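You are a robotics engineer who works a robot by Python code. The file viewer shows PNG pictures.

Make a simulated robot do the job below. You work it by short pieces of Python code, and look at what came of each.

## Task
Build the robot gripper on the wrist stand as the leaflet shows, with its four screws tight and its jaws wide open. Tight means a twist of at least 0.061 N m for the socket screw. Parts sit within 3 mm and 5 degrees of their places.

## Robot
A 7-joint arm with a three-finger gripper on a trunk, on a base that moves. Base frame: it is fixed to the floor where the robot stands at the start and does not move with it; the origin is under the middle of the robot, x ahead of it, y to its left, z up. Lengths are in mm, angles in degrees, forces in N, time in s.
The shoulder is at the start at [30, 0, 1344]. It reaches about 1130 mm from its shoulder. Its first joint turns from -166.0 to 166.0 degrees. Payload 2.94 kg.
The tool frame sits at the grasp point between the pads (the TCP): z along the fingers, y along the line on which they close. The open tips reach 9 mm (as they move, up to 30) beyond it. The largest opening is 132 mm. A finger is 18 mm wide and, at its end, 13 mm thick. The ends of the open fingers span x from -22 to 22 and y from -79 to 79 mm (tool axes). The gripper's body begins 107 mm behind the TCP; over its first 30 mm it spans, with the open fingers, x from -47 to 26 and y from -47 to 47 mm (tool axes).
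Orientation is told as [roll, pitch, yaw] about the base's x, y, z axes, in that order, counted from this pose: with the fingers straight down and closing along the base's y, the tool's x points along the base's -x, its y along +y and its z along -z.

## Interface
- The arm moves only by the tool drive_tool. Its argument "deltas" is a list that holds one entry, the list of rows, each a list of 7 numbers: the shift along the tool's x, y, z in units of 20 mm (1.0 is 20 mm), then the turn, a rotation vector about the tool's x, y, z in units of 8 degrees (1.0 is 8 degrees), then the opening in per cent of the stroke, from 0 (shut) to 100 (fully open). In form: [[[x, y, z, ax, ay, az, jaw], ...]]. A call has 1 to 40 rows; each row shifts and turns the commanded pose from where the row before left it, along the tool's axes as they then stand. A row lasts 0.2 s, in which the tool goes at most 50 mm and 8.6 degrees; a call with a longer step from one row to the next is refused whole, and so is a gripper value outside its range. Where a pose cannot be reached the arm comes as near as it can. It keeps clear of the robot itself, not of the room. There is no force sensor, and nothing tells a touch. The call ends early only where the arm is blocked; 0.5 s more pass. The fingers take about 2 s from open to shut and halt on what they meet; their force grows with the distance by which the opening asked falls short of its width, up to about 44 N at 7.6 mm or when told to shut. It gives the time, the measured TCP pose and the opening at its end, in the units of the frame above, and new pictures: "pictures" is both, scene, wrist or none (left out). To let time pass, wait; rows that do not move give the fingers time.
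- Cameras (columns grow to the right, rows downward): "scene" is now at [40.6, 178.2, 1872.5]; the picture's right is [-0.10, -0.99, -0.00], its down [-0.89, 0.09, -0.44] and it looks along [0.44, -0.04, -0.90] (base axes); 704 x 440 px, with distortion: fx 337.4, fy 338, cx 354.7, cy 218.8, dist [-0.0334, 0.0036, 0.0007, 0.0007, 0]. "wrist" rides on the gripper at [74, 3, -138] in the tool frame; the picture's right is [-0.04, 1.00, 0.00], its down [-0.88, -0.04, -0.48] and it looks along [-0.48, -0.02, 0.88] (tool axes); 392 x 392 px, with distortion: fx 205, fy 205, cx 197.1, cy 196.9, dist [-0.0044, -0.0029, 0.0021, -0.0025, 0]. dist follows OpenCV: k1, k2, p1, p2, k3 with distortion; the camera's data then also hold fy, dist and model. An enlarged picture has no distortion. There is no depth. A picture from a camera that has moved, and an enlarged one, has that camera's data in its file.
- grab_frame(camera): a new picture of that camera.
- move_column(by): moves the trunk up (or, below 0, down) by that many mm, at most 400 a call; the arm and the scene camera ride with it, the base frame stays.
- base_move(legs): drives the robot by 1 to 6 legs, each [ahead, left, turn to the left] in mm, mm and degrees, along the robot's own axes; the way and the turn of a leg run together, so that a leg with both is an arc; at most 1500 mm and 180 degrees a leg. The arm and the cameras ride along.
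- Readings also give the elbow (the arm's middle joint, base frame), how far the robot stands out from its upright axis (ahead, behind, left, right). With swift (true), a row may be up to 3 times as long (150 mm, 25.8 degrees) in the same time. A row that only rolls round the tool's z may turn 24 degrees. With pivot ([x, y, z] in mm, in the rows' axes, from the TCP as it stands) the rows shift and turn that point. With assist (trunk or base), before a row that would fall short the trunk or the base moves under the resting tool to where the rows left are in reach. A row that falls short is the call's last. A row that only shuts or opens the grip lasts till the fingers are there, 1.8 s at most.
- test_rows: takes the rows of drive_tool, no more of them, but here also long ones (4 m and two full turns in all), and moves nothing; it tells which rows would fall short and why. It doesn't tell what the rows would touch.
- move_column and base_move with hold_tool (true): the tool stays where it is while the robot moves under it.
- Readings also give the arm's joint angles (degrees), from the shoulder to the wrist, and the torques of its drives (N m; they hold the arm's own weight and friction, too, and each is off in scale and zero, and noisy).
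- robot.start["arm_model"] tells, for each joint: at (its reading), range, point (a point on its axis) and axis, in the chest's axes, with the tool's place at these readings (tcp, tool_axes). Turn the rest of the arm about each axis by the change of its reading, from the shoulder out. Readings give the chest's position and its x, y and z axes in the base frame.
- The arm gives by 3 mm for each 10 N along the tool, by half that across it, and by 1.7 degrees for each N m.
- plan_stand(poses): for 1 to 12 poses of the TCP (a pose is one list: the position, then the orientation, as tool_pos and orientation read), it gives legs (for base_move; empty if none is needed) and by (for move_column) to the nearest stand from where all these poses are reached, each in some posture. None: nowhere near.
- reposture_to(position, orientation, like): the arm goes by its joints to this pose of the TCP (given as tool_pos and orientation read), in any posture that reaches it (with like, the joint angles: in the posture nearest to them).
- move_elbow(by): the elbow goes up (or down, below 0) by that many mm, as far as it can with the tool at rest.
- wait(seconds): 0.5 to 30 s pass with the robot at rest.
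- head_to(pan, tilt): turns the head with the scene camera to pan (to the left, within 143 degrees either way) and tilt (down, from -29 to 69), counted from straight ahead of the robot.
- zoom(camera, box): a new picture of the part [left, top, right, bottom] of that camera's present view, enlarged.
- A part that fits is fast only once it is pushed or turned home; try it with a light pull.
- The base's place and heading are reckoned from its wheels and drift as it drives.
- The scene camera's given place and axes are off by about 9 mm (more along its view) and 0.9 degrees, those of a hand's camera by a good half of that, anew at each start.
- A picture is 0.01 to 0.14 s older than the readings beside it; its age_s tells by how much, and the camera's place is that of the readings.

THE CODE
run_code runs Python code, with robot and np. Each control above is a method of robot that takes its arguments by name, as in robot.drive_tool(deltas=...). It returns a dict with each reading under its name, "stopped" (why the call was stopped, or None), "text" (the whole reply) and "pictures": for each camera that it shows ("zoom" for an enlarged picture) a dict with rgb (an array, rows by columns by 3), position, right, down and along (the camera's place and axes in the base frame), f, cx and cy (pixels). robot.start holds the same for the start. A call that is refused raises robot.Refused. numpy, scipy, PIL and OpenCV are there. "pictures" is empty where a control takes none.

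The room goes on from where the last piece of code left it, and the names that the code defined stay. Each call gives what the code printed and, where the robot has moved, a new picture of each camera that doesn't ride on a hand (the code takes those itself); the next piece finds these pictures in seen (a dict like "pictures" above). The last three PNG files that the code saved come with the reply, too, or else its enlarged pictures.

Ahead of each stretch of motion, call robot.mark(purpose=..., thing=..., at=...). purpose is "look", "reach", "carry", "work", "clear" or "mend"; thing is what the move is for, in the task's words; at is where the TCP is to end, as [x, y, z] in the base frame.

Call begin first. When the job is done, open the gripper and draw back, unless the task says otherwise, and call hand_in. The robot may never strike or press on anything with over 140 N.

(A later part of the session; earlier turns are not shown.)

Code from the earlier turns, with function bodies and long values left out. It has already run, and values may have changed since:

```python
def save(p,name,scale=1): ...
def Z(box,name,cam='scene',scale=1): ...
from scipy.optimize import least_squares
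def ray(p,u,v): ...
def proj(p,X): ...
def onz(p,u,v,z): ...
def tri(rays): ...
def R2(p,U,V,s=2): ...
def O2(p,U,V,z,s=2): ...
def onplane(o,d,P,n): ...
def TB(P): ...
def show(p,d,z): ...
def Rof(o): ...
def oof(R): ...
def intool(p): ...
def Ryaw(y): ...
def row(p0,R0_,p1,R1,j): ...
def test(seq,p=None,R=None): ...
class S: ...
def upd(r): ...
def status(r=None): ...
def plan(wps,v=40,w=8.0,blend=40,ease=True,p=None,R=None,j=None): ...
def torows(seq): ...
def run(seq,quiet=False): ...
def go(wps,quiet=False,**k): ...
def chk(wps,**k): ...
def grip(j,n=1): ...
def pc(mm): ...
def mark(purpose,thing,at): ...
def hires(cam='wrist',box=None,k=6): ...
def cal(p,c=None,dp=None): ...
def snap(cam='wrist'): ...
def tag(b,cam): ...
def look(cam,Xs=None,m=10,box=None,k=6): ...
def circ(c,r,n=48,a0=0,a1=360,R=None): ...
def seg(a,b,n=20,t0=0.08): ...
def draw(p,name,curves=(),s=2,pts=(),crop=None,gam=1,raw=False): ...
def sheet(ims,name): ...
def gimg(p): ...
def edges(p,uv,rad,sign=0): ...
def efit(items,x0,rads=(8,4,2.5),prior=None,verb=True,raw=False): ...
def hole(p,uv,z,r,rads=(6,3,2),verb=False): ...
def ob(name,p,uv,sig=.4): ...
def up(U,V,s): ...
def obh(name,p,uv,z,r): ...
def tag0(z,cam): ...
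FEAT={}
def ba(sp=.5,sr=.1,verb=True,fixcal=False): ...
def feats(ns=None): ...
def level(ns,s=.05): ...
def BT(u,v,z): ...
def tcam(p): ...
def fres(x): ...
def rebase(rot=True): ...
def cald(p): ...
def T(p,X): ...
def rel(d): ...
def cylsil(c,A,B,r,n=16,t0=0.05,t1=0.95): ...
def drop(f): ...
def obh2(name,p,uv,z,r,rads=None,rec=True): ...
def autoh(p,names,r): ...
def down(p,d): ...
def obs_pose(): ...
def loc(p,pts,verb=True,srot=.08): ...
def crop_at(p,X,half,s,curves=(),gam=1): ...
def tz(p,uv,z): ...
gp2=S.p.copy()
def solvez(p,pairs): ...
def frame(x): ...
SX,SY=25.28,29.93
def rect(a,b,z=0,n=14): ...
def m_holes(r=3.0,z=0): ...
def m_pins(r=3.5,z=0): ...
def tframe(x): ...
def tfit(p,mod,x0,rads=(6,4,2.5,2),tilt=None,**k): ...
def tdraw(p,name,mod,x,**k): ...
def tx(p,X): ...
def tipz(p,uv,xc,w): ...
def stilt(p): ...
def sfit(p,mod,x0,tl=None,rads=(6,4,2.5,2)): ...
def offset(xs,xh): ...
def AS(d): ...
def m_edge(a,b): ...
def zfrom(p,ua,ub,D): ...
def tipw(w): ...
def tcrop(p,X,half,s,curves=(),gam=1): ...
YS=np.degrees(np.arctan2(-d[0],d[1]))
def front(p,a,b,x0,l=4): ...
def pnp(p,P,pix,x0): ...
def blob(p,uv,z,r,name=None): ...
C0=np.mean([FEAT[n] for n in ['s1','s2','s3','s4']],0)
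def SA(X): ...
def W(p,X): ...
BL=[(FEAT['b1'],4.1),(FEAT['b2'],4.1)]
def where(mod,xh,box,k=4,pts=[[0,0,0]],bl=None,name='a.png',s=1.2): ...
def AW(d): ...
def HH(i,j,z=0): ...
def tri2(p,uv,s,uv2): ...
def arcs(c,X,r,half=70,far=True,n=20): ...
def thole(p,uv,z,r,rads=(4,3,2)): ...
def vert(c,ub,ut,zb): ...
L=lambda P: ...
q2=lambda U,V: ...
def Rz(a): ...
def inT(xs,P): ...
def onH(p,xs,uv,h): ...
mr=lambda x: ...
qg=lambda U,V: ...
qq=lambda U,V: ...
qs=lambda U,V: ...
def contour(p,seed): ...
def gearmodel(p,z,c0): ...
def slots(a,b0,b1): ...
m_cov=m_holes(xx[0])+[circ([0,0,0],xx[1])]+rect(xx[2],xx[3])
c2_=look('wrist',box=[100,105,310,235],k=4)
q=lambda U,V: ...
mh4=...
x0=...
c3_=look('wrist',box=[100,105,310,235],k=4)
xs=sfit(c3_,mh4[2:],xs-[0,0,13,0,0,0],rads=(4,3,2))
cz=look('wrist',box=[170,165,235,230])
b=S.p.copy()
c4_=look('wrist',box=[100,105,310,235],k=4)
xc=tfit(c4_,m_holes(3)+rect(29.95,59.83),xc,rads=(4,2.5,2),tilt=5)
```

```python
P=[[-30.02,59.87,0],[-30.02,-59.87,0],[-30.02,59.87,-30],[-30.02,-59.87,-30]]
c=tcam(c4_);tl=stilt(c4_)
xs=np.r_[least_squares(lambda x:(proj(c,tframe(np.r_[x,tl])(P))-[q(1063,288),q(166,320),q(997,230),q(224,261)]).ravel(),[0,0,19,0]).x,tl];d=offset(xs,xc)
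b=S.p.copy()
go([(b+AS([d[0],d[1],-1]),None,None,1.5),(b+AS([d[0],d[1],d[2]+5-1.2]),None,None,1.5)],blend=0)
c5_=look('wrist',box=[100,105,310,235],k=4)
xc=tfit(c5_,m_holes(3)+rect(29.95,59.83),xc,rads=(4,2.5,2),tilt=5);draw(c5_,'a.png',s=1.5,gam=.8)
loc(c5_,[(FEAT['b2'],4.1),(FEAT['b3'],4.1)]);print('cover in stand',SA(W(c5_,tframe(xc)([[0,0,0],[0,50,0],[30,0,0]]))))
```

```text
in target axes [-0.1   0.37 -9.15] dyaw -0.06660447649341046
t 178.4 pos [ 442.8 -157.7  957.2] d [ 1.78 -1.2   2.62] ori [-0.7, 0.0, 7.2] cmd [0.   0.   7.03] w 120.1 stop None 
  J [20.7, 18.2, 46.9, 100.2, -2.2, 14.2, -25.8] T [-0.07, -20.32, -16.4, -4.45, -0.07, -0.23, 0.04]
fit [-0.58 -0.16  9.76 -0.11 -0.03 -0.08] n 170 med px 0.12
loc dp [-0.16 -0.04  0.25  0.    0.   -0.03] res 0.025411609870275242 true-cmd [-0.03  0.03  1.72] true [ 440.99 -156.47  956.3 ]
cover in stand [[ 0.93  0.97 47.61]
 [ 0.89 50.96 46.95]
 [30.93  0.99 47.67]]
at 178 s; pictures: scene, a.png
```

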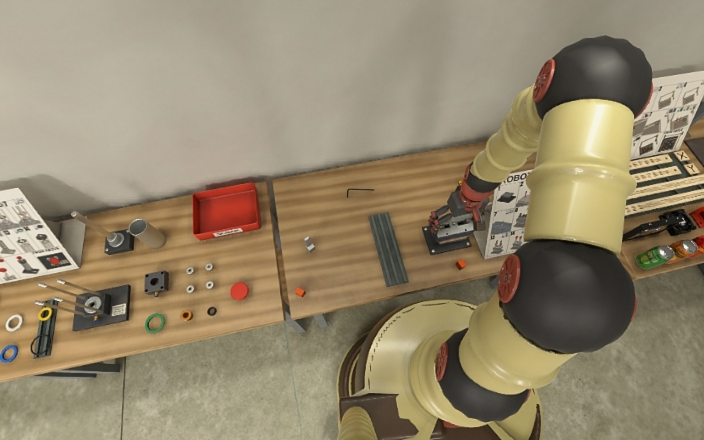

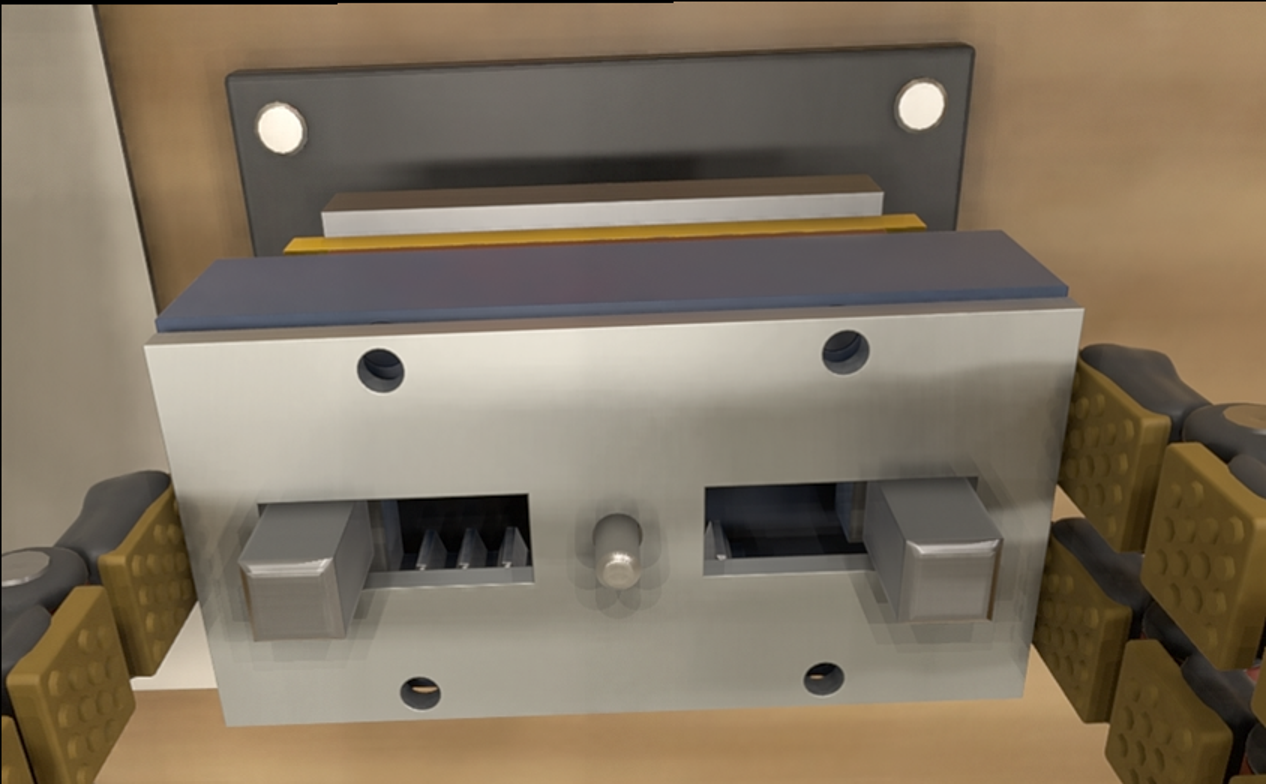

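```python
b=S.p+[0,0,2.2];mark('clear','cover',b+[0,0,45])
run([(b,S.R,S.j),(b,S.R,pc(126))],quiet=True)
c6_=look('wrist',box=[100,105,310,235],k=4);xc=tfit(c6_,m_holes(3)+rect(29.95,59.83),xc+[0,0,.5,0,0,0],rads=(6,4,2.5,2),tilt=5)
loc(c6_,[(FEAT['b2'],4.1),(FEAT['b3'],4.1)]);print('cover in stand',SA(W(c6_,tframe(xc)([[0,0,0],[0,50,0],[30,0,0]]))))
pin_cmd=np.array([439.99,-156.21,935.8])
mark('work','cover',pin_cmd)
go([(b+[0,0,45],None,None,20),(np.r_[pin_cmd[:2],1008],-40,pc(69)),(np.r_[pin_cmd[:2],1000],YS-90,None),(pin_cmd+[0,0,20],None,None,15)],blend=10)
c7_=look('wrist',box=[140,60,280,260],k=4);xc=tfit(c7_,m_holes(3)+rect(29.95,59.83),tx(c7_,np.r_[AW([.5,.8,47.1]),YS]),rads=(8,4,2.5,2),tilt=5)
loc(c7_,BL);print('cover in stand',SA(W(c7_,tframe(xc)([[0,0,0],[0,50,0],[30,0,0]]))),'tool',SA(W(c7_,[0,0,30])));draw(c7_,'a.png',s=1.2,gam=.8)
```

```text
fit [-1.24  0.17 10.07 -0.07  0.33  0.15] n 170 med px 0.12
loc dp [-1.21  0.3  -0.19  0.01  0.01 -0.02] res 0.020887289934478304 true-cmd [-1.01 -0.36 -1.03] true [ 440.01 -156.86  955.74]
cover in stand [[ 0.59  1.1  46.75]
 [ 0.51 51.1  46.78]
 [30.59  1.15 46.73]]
t 183.4 pos [ 440.6 -157.1  956. ] d [ 0.61 -0.89  0.2 ] ori [-0.1, -0.3, -82.9] cmd [  0.     0.   -83.04] w 69.3 stop None 
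  J [20.9, 18.0, 47.5, 99.8, -0.8, 14.4, 62.8] T [-0.43, -23.17, -18.46, -5.12, 0.06, -0.22, 0.01]
fit [-0.92  1.05  8.96 90.08  0.14 -0.28] n 166 med px 0.16
loc dp [-0.11  0.97  0.29  0.01  0.01  0.12] res 0.1382277646354737 true-cmd [ 0.15  0.59 -0.93] true [ 440.14 -155.62  954.87]
cover in stand [[ 0.64  1.23 46.98]
 [ 0.46 51.23 46.9 ]
 [30.64  1.34 47.06]] tool [-0.46  2.07 25.94]
at 183 s; pictures: scene, a.png
```

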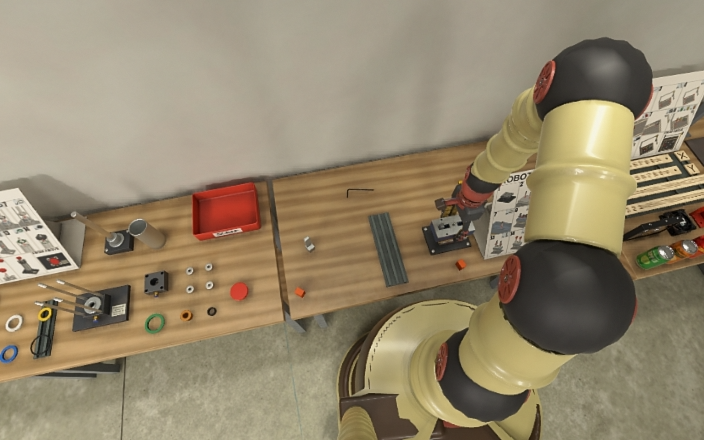

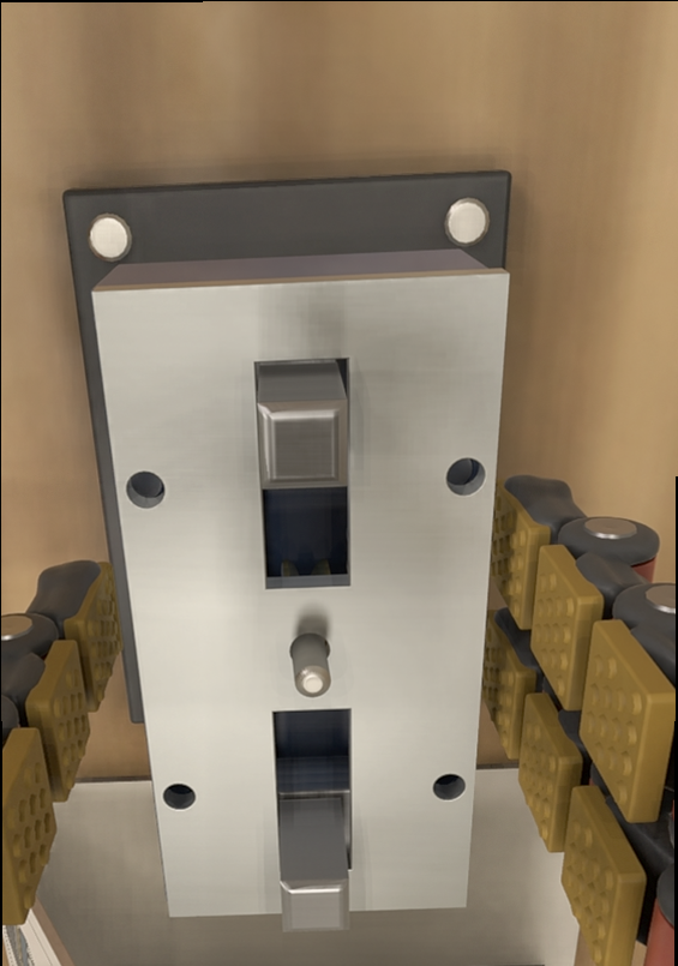

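```python
draw(c6_,'a.png',s=3,crop=(130,100,380,230),gam=.6);draw(c6_,'b.png',s=3,crop=(480,90,730,220),gam=.6)
cc=cald(c6_)
for nm,a,b_,z0,z1 in [('stand',33.87,44.76,-10,0),('yellow',29.95,49.85,0.5,7.5),('gasket',29.93,42.8,8.3,11.7),('housing',30.02,59.87,13,41),('cover',29.95,59.83,42.5,46.5)]:
    x=efit([(cc,lambda x:[AW(seg([-a,x[0]+x[1],z0],[-a,x[0]+x[1],z1],10)),AW(seg([-a,x[0]-x[1],z0],[-a,x[0]-x[1],z1],10))])],[.3,b_],(4,3,2),raw=True,verb=False);print(nm,x)
```

```text
stand [ 0.   44.97]
yellow [ 0.34 50.14]
gasket [ 0.02 43.98]
housing [ 0.72 60.  ]
cover [-86.08 146.21]
at 183 s; pictures: a.png, b.png
```

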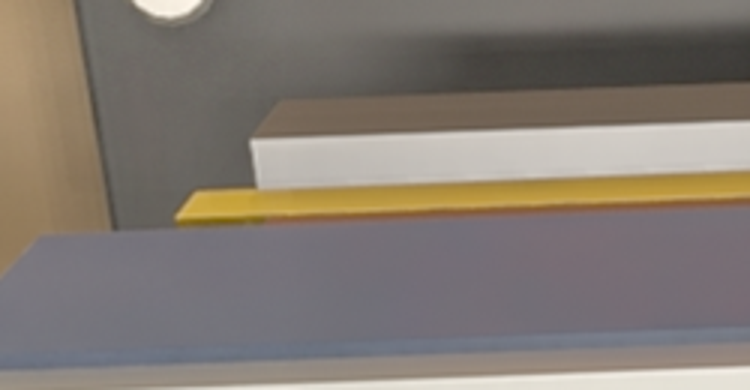

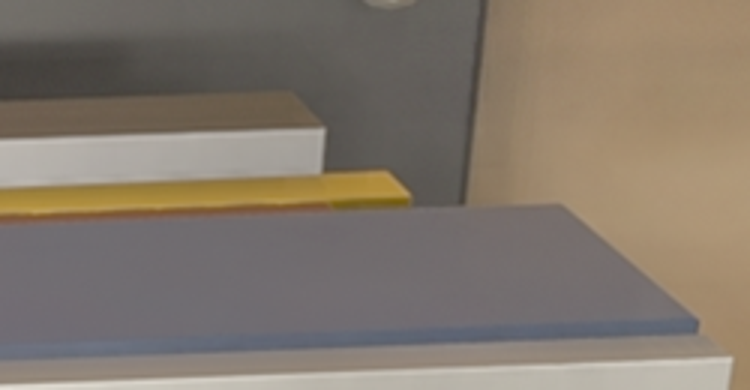

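```python
go([(S.p+AS([.4,0,-20]),None,None)],v=10,quiet=True);grip(pc(55))
def covpose(box=[135,55,285,265],x0=None):
    p=look('wrist',box=box,k=4);x=tfit(p,m_holes(3)+rect(29.95,59.83),tx(p,np.r_[AW([0,.8,47.]),YS]) if x0 is None else x0,rads=(10,5,2.5,2),tilt=5)
    loc(p,BL);P=SA(W(p,tframe(x)([[0,0,0],[0,50,0]])));print('cover in stand',P[0],'yaw',-np.degrees((P[1,0]-P[0,0])/50));return p,x
c8_,xc=covpose()
```

```text
t 186.3 pos [ 441.1 -156.2  934. ] d [ 0.71 -0.04 -1.8 ] ori [-0.1, -0.2, -82.9] cmd [  0.     0.   -83.04] w 59.7 stop None 
  J [20.8, 20.4, 48.4, 98.1, -0.9, 12.8, 63.0] T [-0.63, -23.97, -19.13, -5.25, -0.14, -0.39, 0.11]
fit [ -1.15   0.53 -11.36  90.02   0.15  -0.36] n 156 med px 0.21
loc dp [-1.17  0.78  0.03  0.01  0.01  0.  ] res 0.00971008944679852 true-cmd [ 0.21  0.59 -1.42] true [ 440.6  -155.57  934.38]
cover in stand [ 0.65  1.07 46.82] yaw 0.20617276895983538
at 186 s; pictures: scene, 692_zoom.png, 693_zoom.png, 694_zoom.png
```

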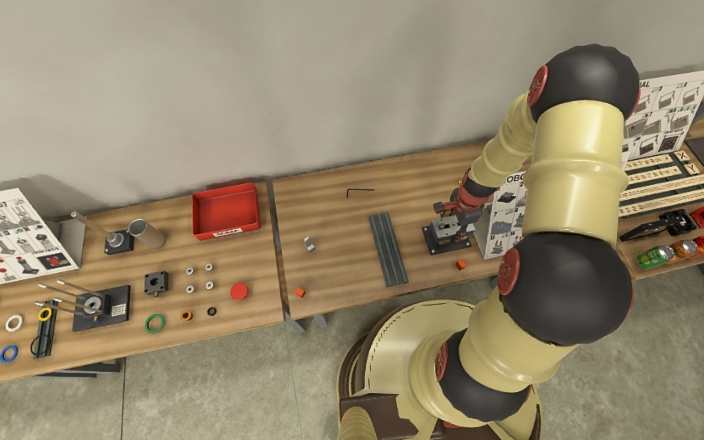

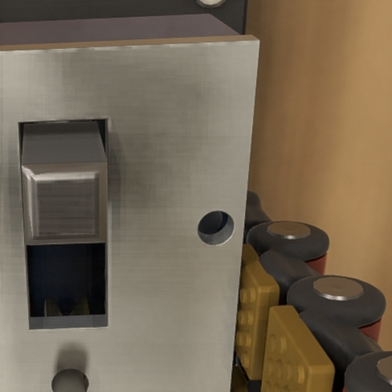

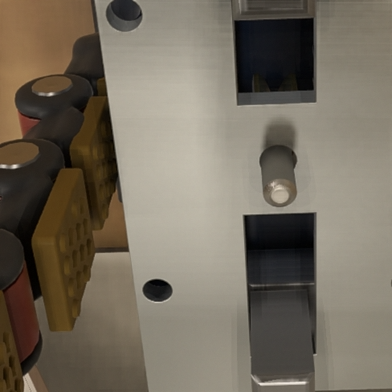

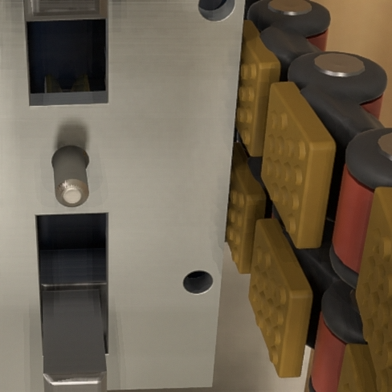

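```python
go([(S.p+AS([.1,-.9,.3]),YS-90-.15,None,1)])
c8_,xc=covpose(x0=xc)
```

```text
t 186.6 pos [ 441.  -156.3  934. ] d [ 0.4   0.74 -2.1 ] ori [-0.2, -0.2, -82.9] cmd [  0.     0.   -83.19] w 59.7 stop None 
  J [20.8, 20.5, 48.4, 98.1, -0.9, 12.8, 62.9] T [-0.83, -23.48, -19.21, -5.47, -0.05, -0.27, 0.09]
fit [ -1.14   0.51 -11.38  90.02   0.16  -0.36] n 156 med px 0.23
loc dp [-1.09  0.68  0.01  0.01  0.01  0.01] res 0.007645292505856105 true-cmd [ 0.03  1.4  -1.75] true [ 440.62 -155.64  934.35]
cover in stand [ 0.64  1.01 46.8 ] yaw 0.19647616401595572
at 187 s; pictures: scene, 701_zoom.png, 702_zoom.png, 703_zoom.png
```

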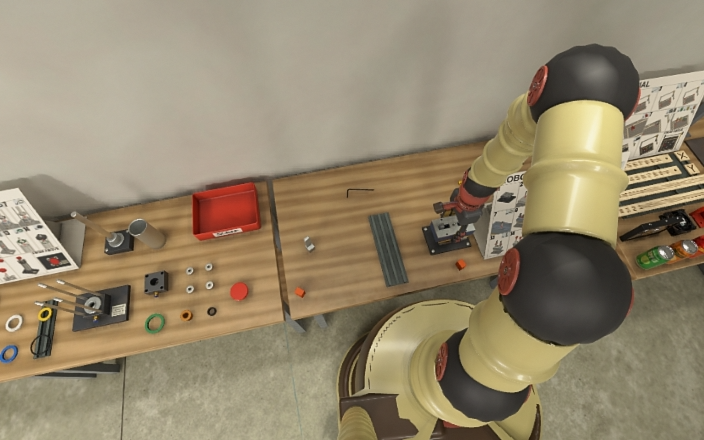

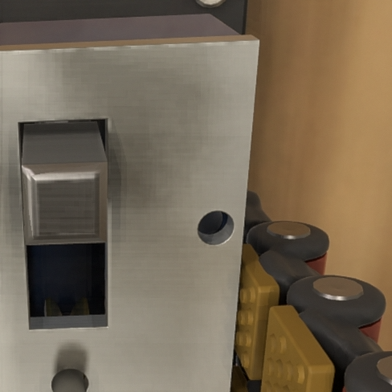

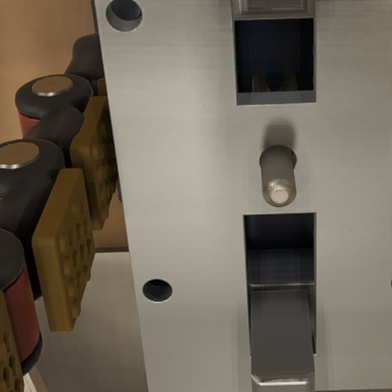

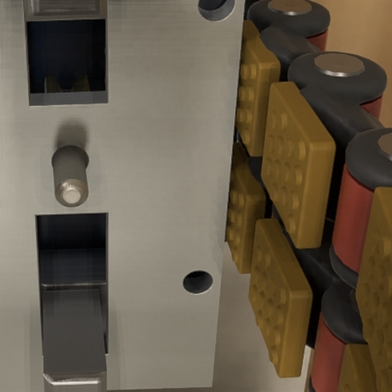

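```python
go([(S.p+AS([0,-.9,.5]),None,None,1)])
c8_,xc=covpose(x0=xc);draw(c8_,'a.png',s=.8)
```

```text
t 187.1 pos [ 443.1 -157.4  935.2] d [ 2.4   0.54 -1.4 ] ori [-0.2, -0.2, -82.9] cmd [  0.     0.   -83.19] w 59.7 stop None 
  J [20.9, 20.5, 48.4, 98.1, -0.9, 12.9, 62.8] T [-0.47, -25.59, -21.45, -6.41, -0.25, 0.09, 0.17]
fit [ -1.11   0.51 -11.38  90.02   0.13  -0.38] n 156 med px 0.22
loc dp [-0.43  1.14 -0.41  0.01  0.01  0.1 ] res 0.10615832171151851 true-cmd [ 0.45  1.44 -2.18] true [ 441.15 -156.5   934.42]
cover in stand [ 1.08  0.11 46.87] yaw 0.15456297755978554
at 188 s; pictures: scene, a.png
```

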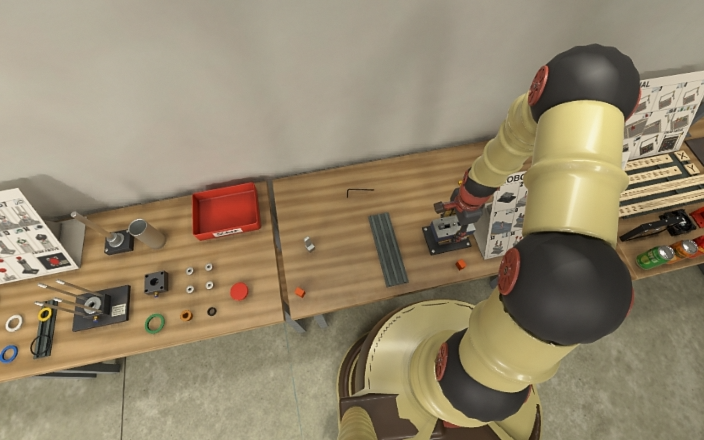

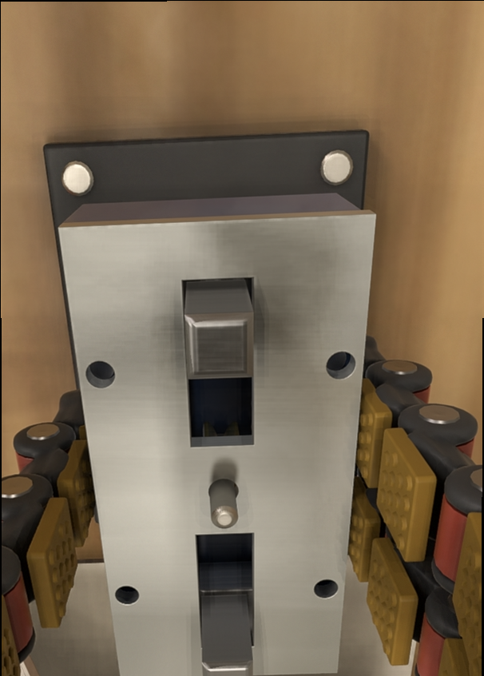

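```python
def layers(name='a.png',ref=None):
    s=ref or look('scene',[C0+[0,0,20]],m=10)
    if ref is None: loc(s,[(FEAT[n],4.45) for n in['b1','b2','b3']],verb=False)
    c=cald(s);out={};cur=[]
    for nm,mod in [('stand',[seg([-33.95,44,0],[-33.95,16,0],14),seg([-33.95,-20,0],[-33.95,-44,0],14),seg([-33.95,44.95,-11],[-33.95,44.95,0],6),seg([-33.9,-44.95,0],[-30,-44.95,0],6)]),
                   ('yellow',[seg([-30,49,0],[-30,16,0],14),seg([-30,-20,0],[-30,-49,0],14),seg([-30,50,0],[-30,50,8],8),seg([-30,-50,0],[-30,-50,8],8)]),
                   ('housing',[seg([-30,59,12],[-30,16,12],14),seg([-29,59.95,12],[29,59.95,12],20),seg([-30,-59.95,12],[-30,-59.95,42],12)]),
                   ('cover',[seg([30,59,47],[30,30,47],14),seg([-30,-59.9,47],[-15,-59.9,47],10),circ([-SX,SY,47],3),circ([SX,SY,47],3)])]:
        x=efit([(c,lambda x:[AW(C+[x[0],x[1],0]) for C in mod])],[0,0],(2,1.5,1.5),raw=True,verb=False);out[nm]=x;cur+=[AW(C+[x[0],x[1],0]) for C in mod]
    print({k:v for k,v in out.items()})
    if name: draw(c,name,cur,raw=True,crop=(200,130,500,360),s=4,gam=.7)
    return s
s16=layers()
```

```text
{'stand': array([-0.1 ,  0.23]), 'yellow': array([ 0.22, -0.38]), 'housing': array([ 0.73, -0.6 ]), 'cover': array([0.71, 0.15])}
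at 188 s; pictures: a.png
```

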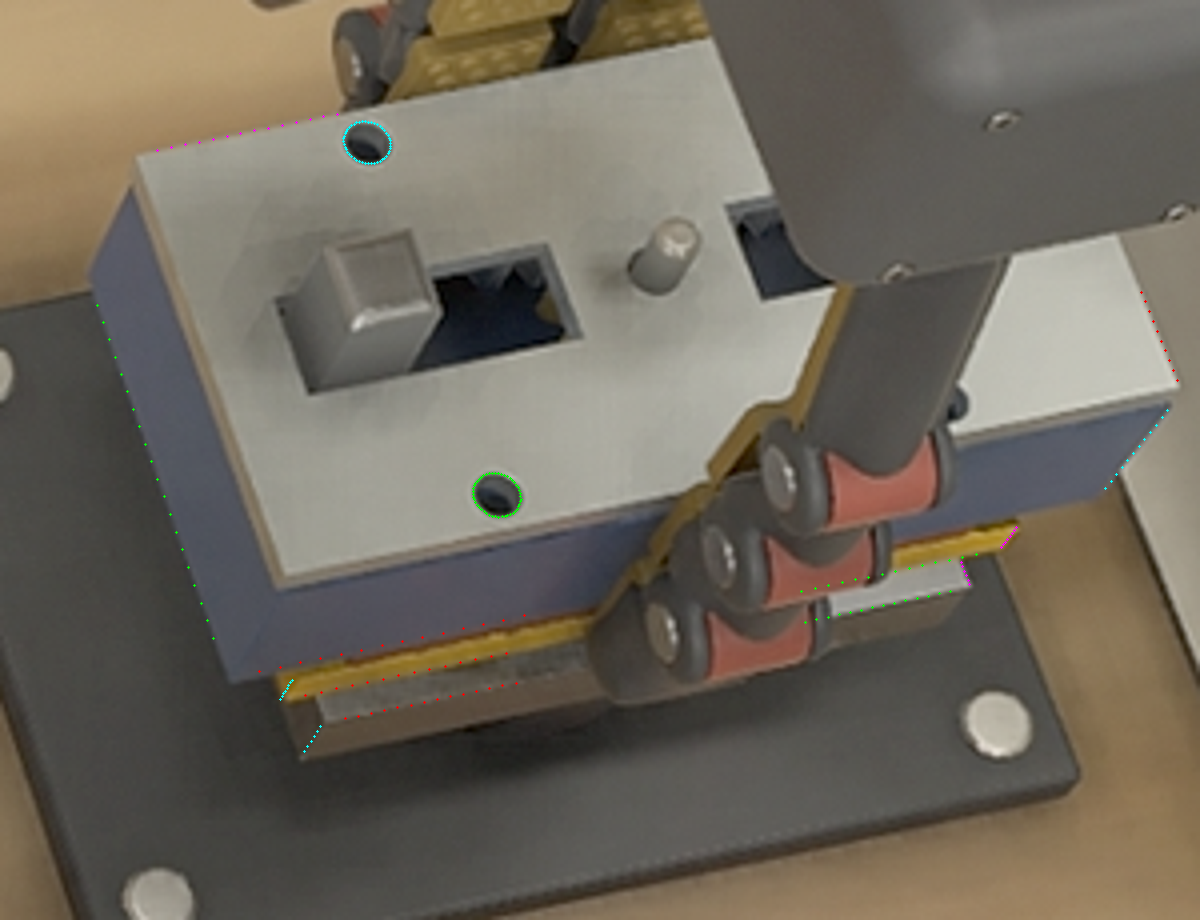

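```python
go([(S.p+AS([-.7,1.25,0]),None,None,1)])
s16=layers(None);c8_,xc=covpose(x0=xc);draw(c8_,'a.png',s=.3)
```

```text
t 188.2 pos [ 442.8 -157.5  935.2] d [ 2.94 -0.72 -1.4 ] ori [-0.2, -0.2, -82.9] cmd [  0.     0.   -83.19] w 59.7 stop None 
  J [21.0, 20.5, 48.4, 98.1, -0.7, 12.8, 62.6] T [-0.72, -25.36, -20.12, -5.79, -0.39, -0.01, 0.37]
{'stand': array([-0.06,  0.2 ]), 'yellow': array([-0.43, -0.33]), 'housing': array([-0.06, -0.49]), 'cover': array([0.13, 0.2 ])}
fit [ -1.11   0.51 -11.36  90.01   0.12  -0.37] n 156 med px 0.22
loc dp [-0.9  -0.04  0.67  0.    0.02  0.14] res 0.1364840733899655 true-cmd [ 0.44  0.34 -2.15] true [ 440.3  -156.44  934.45]
cover in stand [ 0.21  0.28 46.88] yaw 0.1274252186706519
at 188 s; pictures: scene, a.png
```

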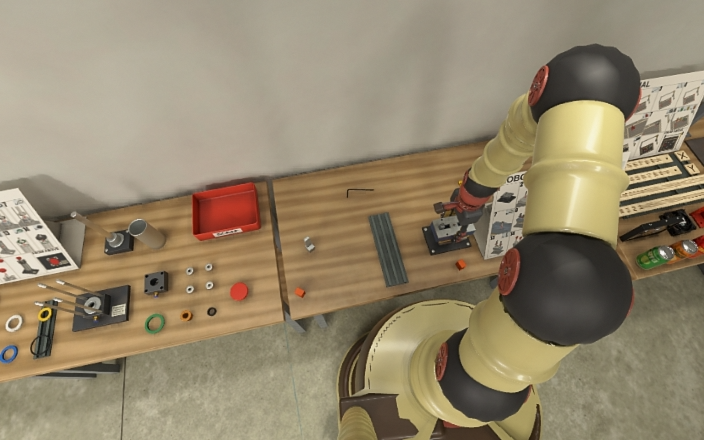

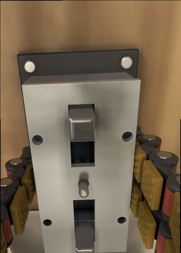

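```python
go([(S.p+AS([.35,.8,0]),None,None,1)])
s16=layers(None);c8_,xc=covpose(x0=xc);draw(c8_,'a.png',s=.3)
```

```text
t 189.3 pos [ 440.8 -156.3  935.3] d [ 0.69 -0.36 -1.3 ] ori [-0.2, -0.2, -82.9] cmd [  0.     0.   -83.19] w 59.7 stop None 
  J [20.9, 20.4, 48.4, 98.2, -0.8, 12.8, 62.9] T [-1.51, -26.83, -20.74, -5.43, -0.05, -0.22, 0.09]
{'stand': array([-0.12,  0.27]), 'yellow': array([-0.48,  0.8 ]), 'housing': array([0.  , 0.61]), 'cover': array([0.06, 1.34])}
fit [ -1.1    0.51 -11.36  90.01   0.09  -0.37] n 156 med px 0.21
loc dp [ 0.4   1.1  -0.37  0.01 -0.   -0.  ] res 0.010069558430870984 true-cmd [ 0.24  0.56 -2.16] true [ 440.35 -155.38  934.44]
cover in stand [ 0.41  1.33 46.87] yaw 0.19106392475340003
at 190 s; pictures: scene, a.png
```

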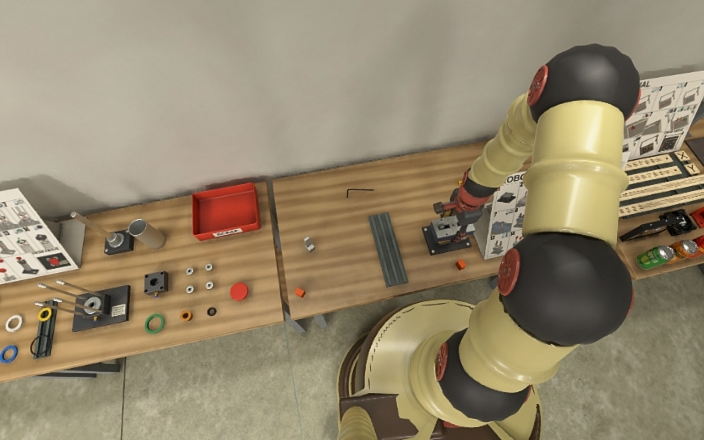

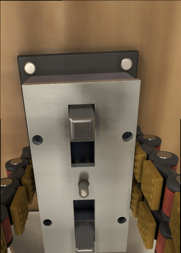

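```python
go([(S.p+AS([0,-1.35,0]),None,None,1)])
s16=layers(None);c8_,xc=covpose(x0=xc);draw(c8_,'a.png',s=.3)
```

```text
t 190.8 pos [ 442.  -157.4  934.6] d [ 1.73 -0.12 -2.  ] ori [-0.2, -0.1, -82.8] cmd [  0.     0.   -83.19] w 59.7 stop None 
  J [21.0, 20.4, 48.4, 98.2, -0.5, 12.8, 62.4] T [-0.35, -26.99, -21.06, -5.85, -0.21, -0.39, 0.07]
{'stand': array([-0.03,  0.22]), 'yellow': array([-0.55, -0.31]), 'housing': array([-0.12, -0.6 ]), 'cover': array([0.01, 0.1 ])}
fit [ -1.1    0.52 -11.35  90.01   0.08  -0.37] n 156 med px 0.20
loc dp [-0.82 -0.14 -0.31 -0.    0.01  0.05] res 0.0494359906302293 true-cmd [-0.09  0.75 -2.07] true [ 440.18 -156.53  934.53]
cover in stand [ 0.09  0.21 46.95] yaw 0.2094727140744201
at 191 s; pictures: scene, a.png
```

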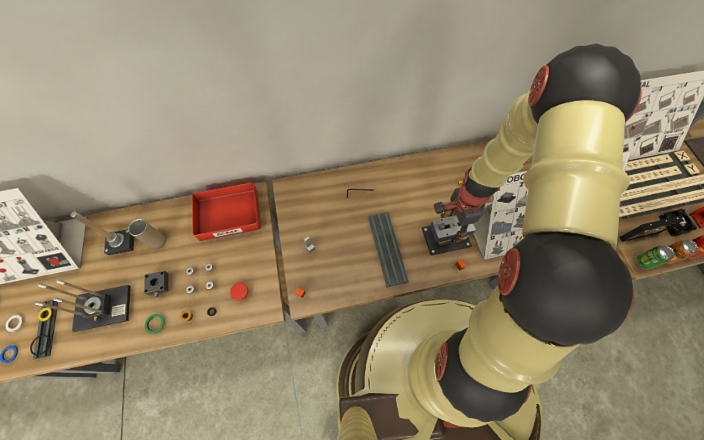

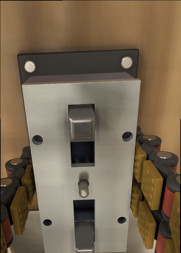

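```python
go([(S.p+AS([.3,.72,-.3]),None,None,1)])
s16=layers(None);c8_,xc=covpose(x0=xc);draw(c8_,'a.png',s=.3)
```

```text
t 191.2 pos [ 442.1 -157.   934.6] d [ 1.62 -0.47 -1.7 ] ori [-0.2, -0.2, -82.8] cmd [  0.     0.   -83.19] w 59.7 stop None 
  J [20.9, 20.4, 48.4, 98.2, -0.9, 12.8, 62.9] T [-0.89, -26.77, -21.27, -5.9, 0.04, -0.03, 0.02]
{'stand': array([-0.13,  0.27]), 'yellow': array([-0.52, -0.14]), 'housing': array([-0.18, -0.3 ]), 'cover': array([0.04, 0.39])}
fit [ -1.1    0.51 -11.36  90.01   0.1   -0.37] n 156 med px 0.21
loc dp [-0.51 -0.2  -0.01 -0.    0.01  0.06] res 0.055482894587157716 true-cmd [-0.09  0.42 -1.71] true [ 440.39 -156.12  934.59]
cover in stand [ 0.36  0.62 47.02] yaw 0.12876225691335413
at 191 s; pictures: scene, a.png
```

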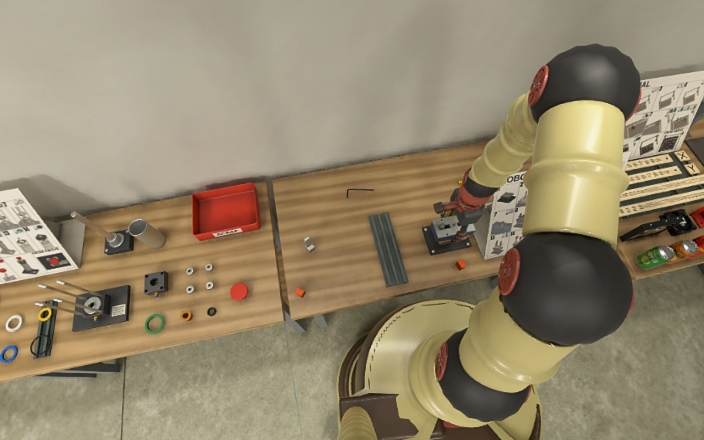

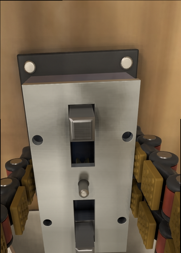

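```python
b=S.p-[0,0,1.2];mark('clear','cover',b+[0,0,65])
run([(b,S.R,S.j),(b,S.R,pc(68))],quiet=True)
gs4=gp2+BT(-.5,70.2,0);gs4[2]=907.6+23.5+1.2
mark('reach','screw',gs4)
go([(b+[0,0,70],None,None,25),(BT(563,-195,1015),-83.6,pc(17)),(np.r_[gs4[:2],1000],None,None),(gs4+[0,0,15],None,None,20)],blend=60)
q1=look('wrist',box=[168,85,233,200]);obs_pose();draw(q1,'a.png',s=1.7,gam=.55);s16=layers('b.png')
```

```text
t 196.9 pos [ 612.  -410.8  947.4] d [-0.83 -1.9   0.1 ] ori [0.1, 0.1, -83.4] cmd [  0.    0.  -83.6] w 16.6 stop None 
  J [35.2, 49.7, 28.0, 60.2, 0.3, 41.8, 47.8] T [-0.86, -36.15, -24.21, -10.57, 0.05, -0.16, 0.05]
act-cmd [ 0.98 -0.87 -0.06] [  0.1    0.16 -83.4 ]
{'stand': array([-0.01,  0.23]), 'yellow': array([-0.25,  0.2 ]), 'housing': array([0.06, 0.21]), 'cover': array([0.16, 0.88])}
at 197 s; pictures: scene, a.png, b.png
```

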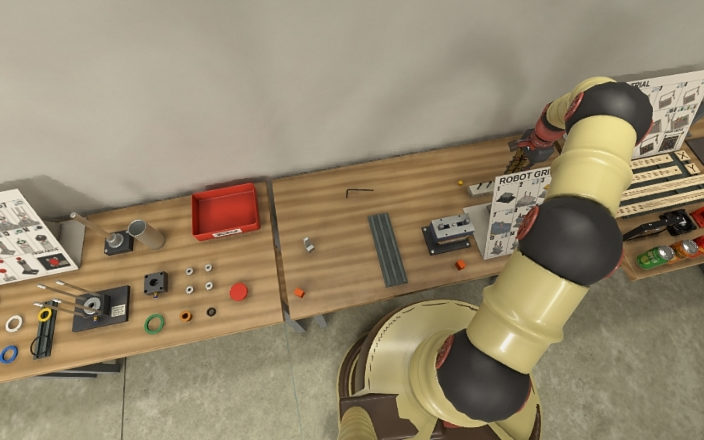

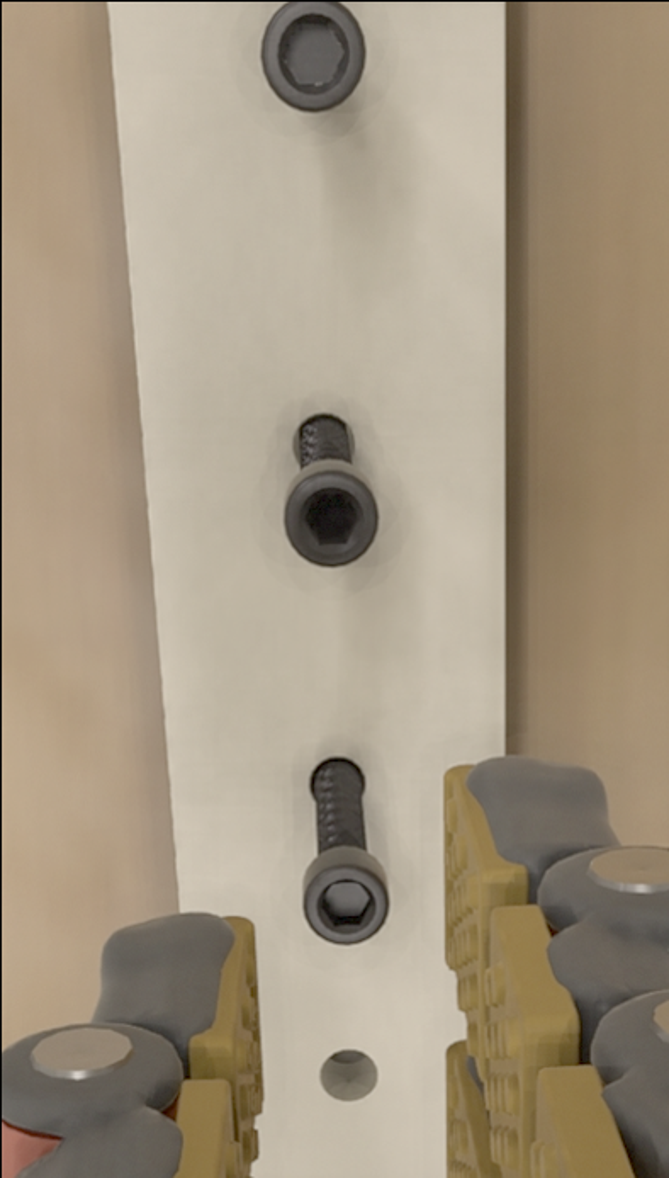

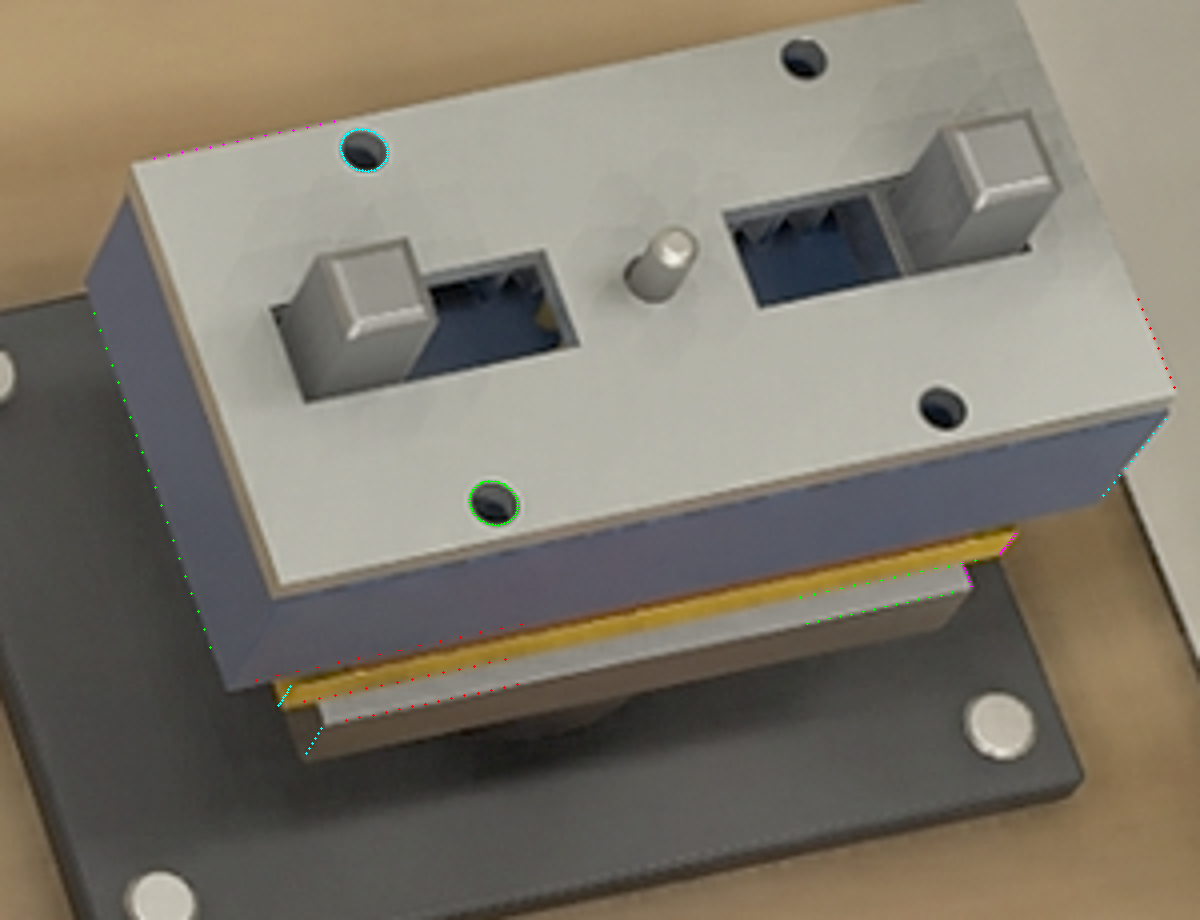

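```python
q=lambda U,V:up(U,V,1.7)
zh=zfrom(q1,q(324,441),q(349,1075),70.0);print(zh)
zH=zh[0];print('base',tz(q1,q(338,785),zH))
for dz in(34,34.7,35.4): print(dz,tz(q1,q(346,903),zH-dz),tz(q1,q(331,519),zH-dz),tz(q1,q(313,55),zH-dz))
def hexa(c,af,a,n=8):
    V=[c+af/np.sqrt(3)*np.array([np.cos(t),np.sin(t),0]) for t in np.radians(a+60*np.arange(7))];return [seg(V[i],V[i+1],n,.2) for i in range(6)]
X=tz(q1,q(313,55),zH-34.7);Y_=tz(q1,q(346,903),zH-34.7)
sheet([tcrop(q1,X,38,9,[circ(X,4.25)]+hexa(X,4.,0),.45),tcrop(q1,Y_,38,9,[circ(Y_,4.25)]+hexa(Y_,4.,30),.45)],'a.png')
```

```text
(np.float64(73.24759555944411), array([40.9 , -0.38, 73.25]), array([-29.1 ,   0.05,  73.25]))
base [ 5.55 -0.12 73.25]
34 [ 5.74 -0.15 39.25] [40.51 -0.38 39.25] [75.29 -0.6  39.25]
34.7 [ 6.02 -0.16 38.55] [40.66 -0.39 38.55] [75.3  -0.61 38.55]
35.4 [ 6.31 -0.17 37.85] [40.81 -0.4  37.85] [75.31 -0.61 37.85]
crop (145, -5, 221, 70)
crop (165, 492, 241, 568)
at 197 s; pictures: a.png
```

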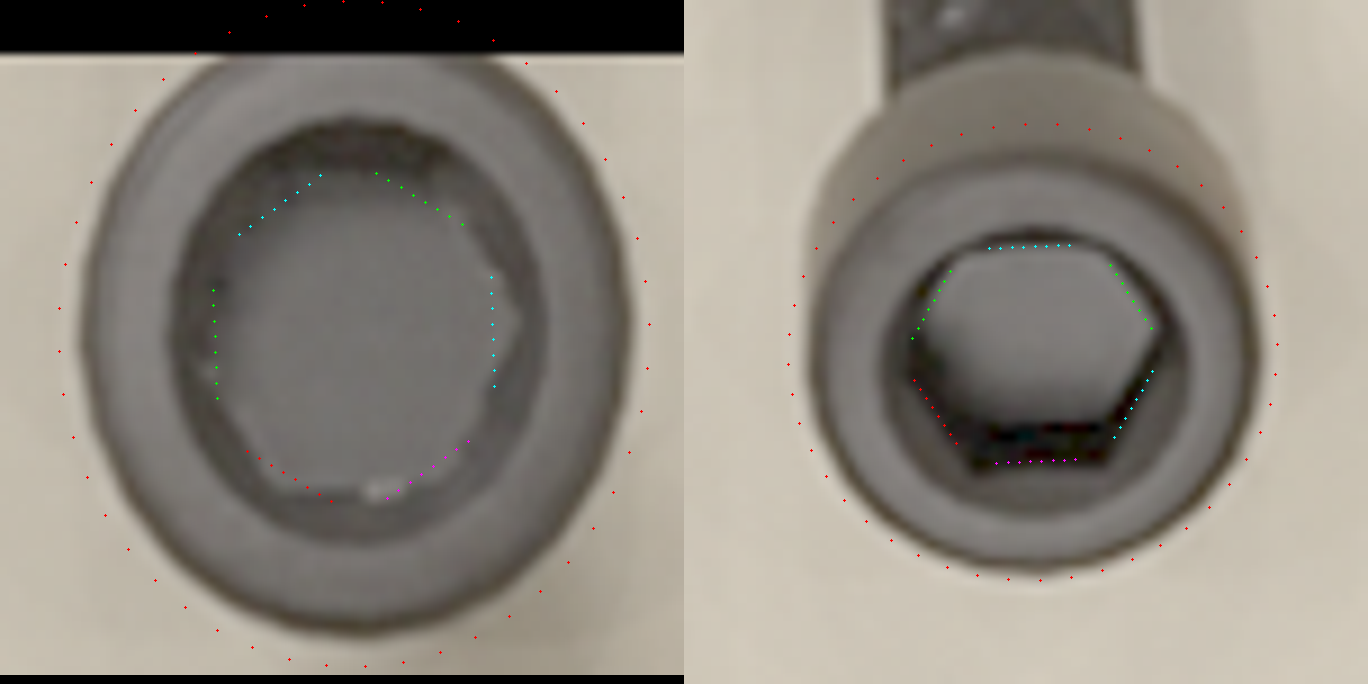

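```python
dd=np.array([5.65-6.3,-.14])
go([(down(q1,np.r_[dd,7]),None,None),(down(q1,np.r_[dd,39.4-22.5]),None,None,8)],v=10,blend=3,quiet=True)
grip(pc(2.5));gs4=S.p.copy()
CO=np.array([.17,.65,47.])
def CH(i,j,z=0): return AW(CO+[i*SX,j*SY,z])
tgt=CH(-1,1,82.5+4)-Ryaw(-83.6)@[6.3,0,0]-[.4,-.3,-1.]
mark('carry','screw',tgt-[0,0,50])
go([(S.p+[0,0,35],None,None,12),(S.p+[0,0,110],None,None),(BT(563,-190,1060),None,None),(BT(420,-180,1060),None,None),(tgt+[0,0,15],None,None),(tgt,None,None,10)],blend=60)
q2=look('wrist',box=[168,110,265,215]);s17=look('scene',[CH(-1,1,25)],m=10);obs_pose()
sheet([draw(q2,None,s=1.5,gam=.6),draw(s17,None,crop=(250,110,480,345),s=4,gam=.6)],'a.png')
```

```text
t 199.9 pos [ 611.9 -409.3  930.3] d [-0.89  0.21 -0.1 ] ori [0.1, 0.0, -83.4] cmd [  0.    0.  -83.6] w 8.1 stop None 
  J [35.2, 51.4, 28.1, 59.3, 0.4, 40.9, 47.9] T [-1.15, -36.67, -24.22, -10.49, -0.01, -0.12, 0.06]
t 204.9 pos [ 413.4 -137.8 1032. ] d [ 0.93 -1.4  -1.43] ori [0.0, -0.1, -83.4] cmd [  0.    0.  -83.6] w 8.1 stop None 
  J [19.9, 5.7, 45.7, 108.7, 0.1, 19.7, 63.4] T [-0.55, -18.61, -18.94, -6.63, 0.07, -0.02, 0.05]
act-cmd [ 1.28 -1.53 -2.06] [  0.    -0.01 -83.54]
at 205 s; pictures: scene, a.png
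```

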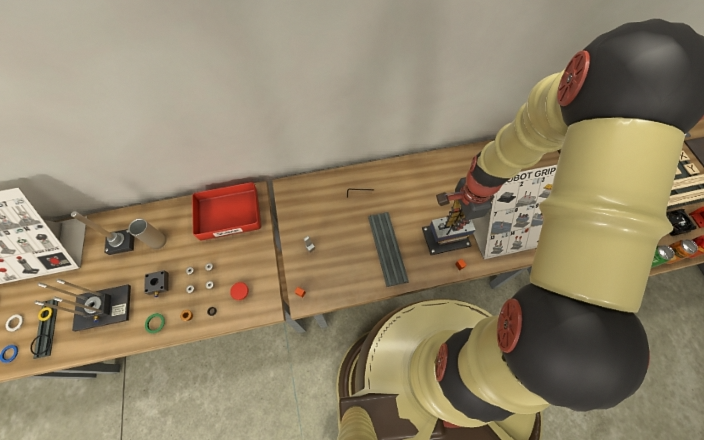

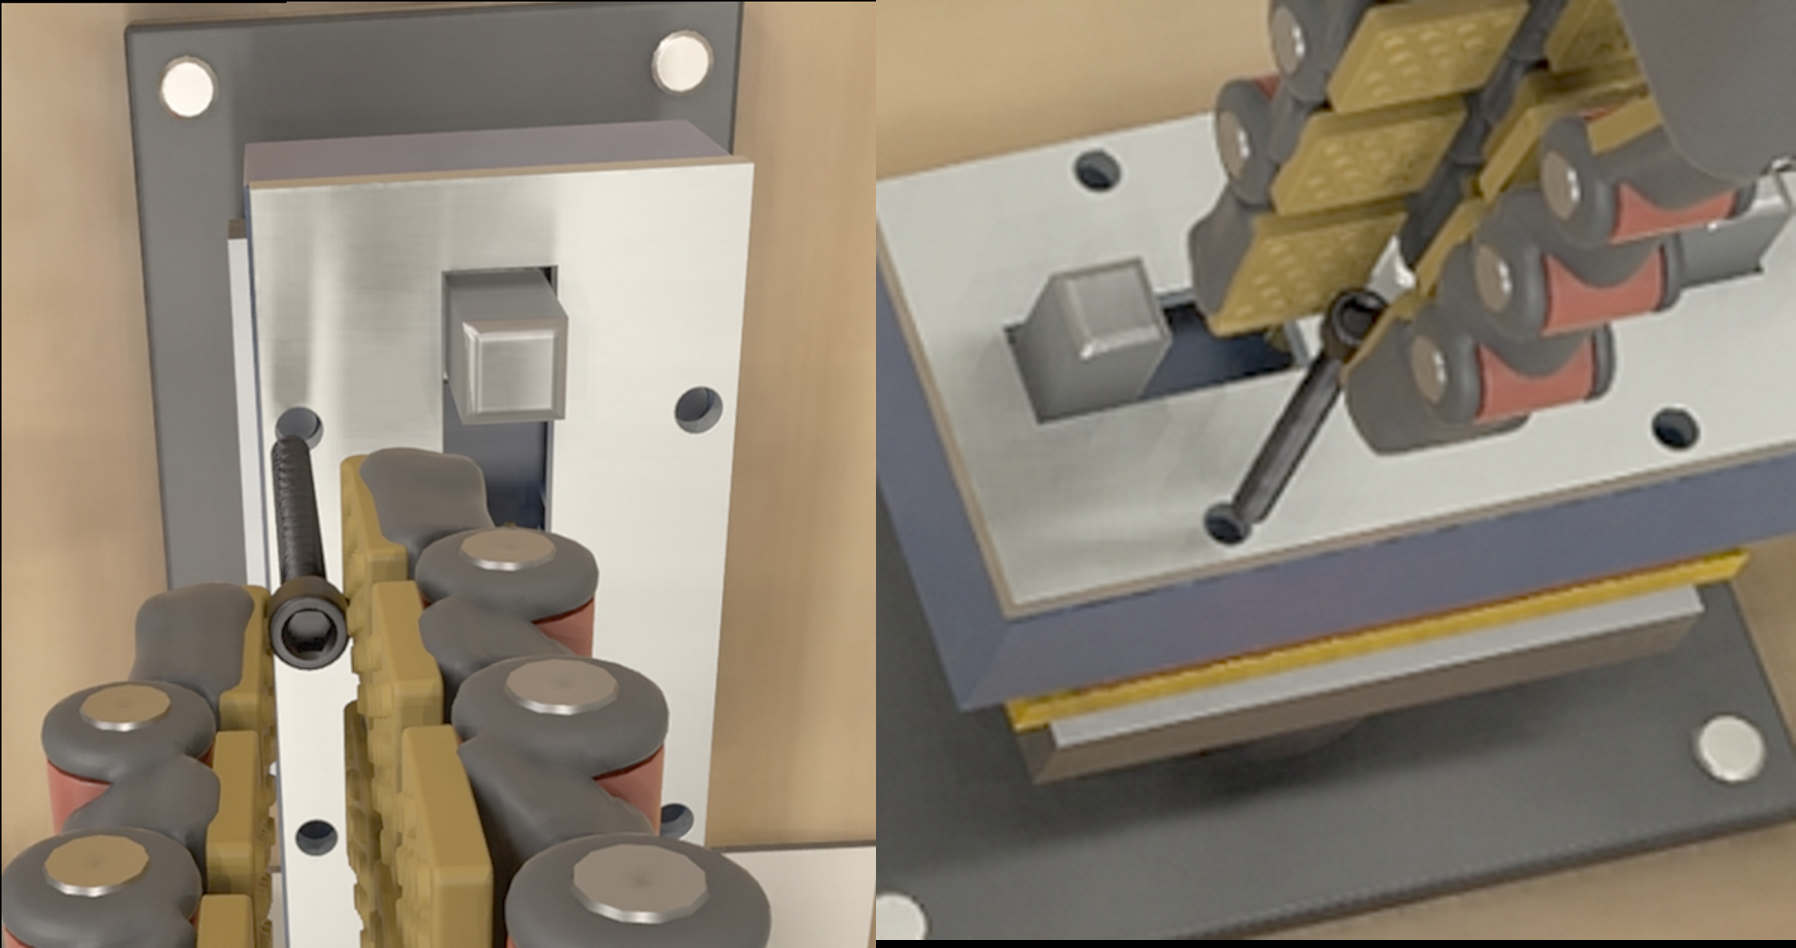

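```python
def fitscrew(p,s,tip0,head0,draw_=True):
    ca,cs=cald(p),cald(s)
    def mod(c,x,far):
        tip=x[:3];hd=np.r_[x[3:5],head0[2]];a=(hd-tip)/np.linalg.norm(hd-tip)
        return cylsil(c,tip+a*2,tip+a*(34 if far else 30),x[5],20,0,1)+[arcs(c,tip,x[5],55,False,12)]
    x=efit([(ca,lambda x:mod(ca,x,0)),(cs,lambda x:mod(cs,x,1))],np.r_[tip0,head0[:2],2.45],(3,2,1.5),raw=True,verb=False)
    if draw_: sheet([crop_at(p,x[:3]+[0,0,12],75,4,mod(ca,x,0),.6),crop_at(s,x[:3]+[0,0,18],40,7.5,mod(cs,x,1),.6)],'a.png')
    return x
loc(q2,[(CH(1,1),3),(CH(-1,-1),3)]);loc(s17,[(CH(1,1),3),(CH(-1,-1),3)])
qs=lambda U,V:up(U-876,V,4)+[250,110]
tip,e=tri2(q2,up(291,456,1.5),s17,qs(1252,507));hd,e2=tri2(q2,up(309,631,1.5),s17,qs(1359,316));print(tip,e,hd,e2,T(q2,AW(hd)))
x=fitscrew(q2,s17,AW(tip),AW(hd));print('tip',SA(x[:3])-CO,'head',SA(np.r_[x[3:5],AW(hd)[2]])-CO,x[5],'tool tip',T(q2,x[:3]))
```

```text
loc dp [-1.47  1.44  0.54  0.03  0.   -0.07] res 0.0845939377411753 true-cmd [-0.19 -0.09 -1.52] true [ 412.27 -136.49 1031.91]
loc dp [ 0.01 -0.06 -0.05  0.02 -0.01 -0.04] res 0.09117376621603057 true-cmd [-368.36  319.14  841.52] true [  44.11  182.74 1874.95]
[-26.28  29.6   54.12] 0.01 [-25.65  31.04 111.07] 0.02 [ 6.47  0.01 21.91]
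tip [-26.57  29.43   7.78] head [-25.85  29.77  64.07] 2.4385650385662894 tool tip [ 5.49 -0.73 78.2 ]
at 205 s; pictures: a.png
```

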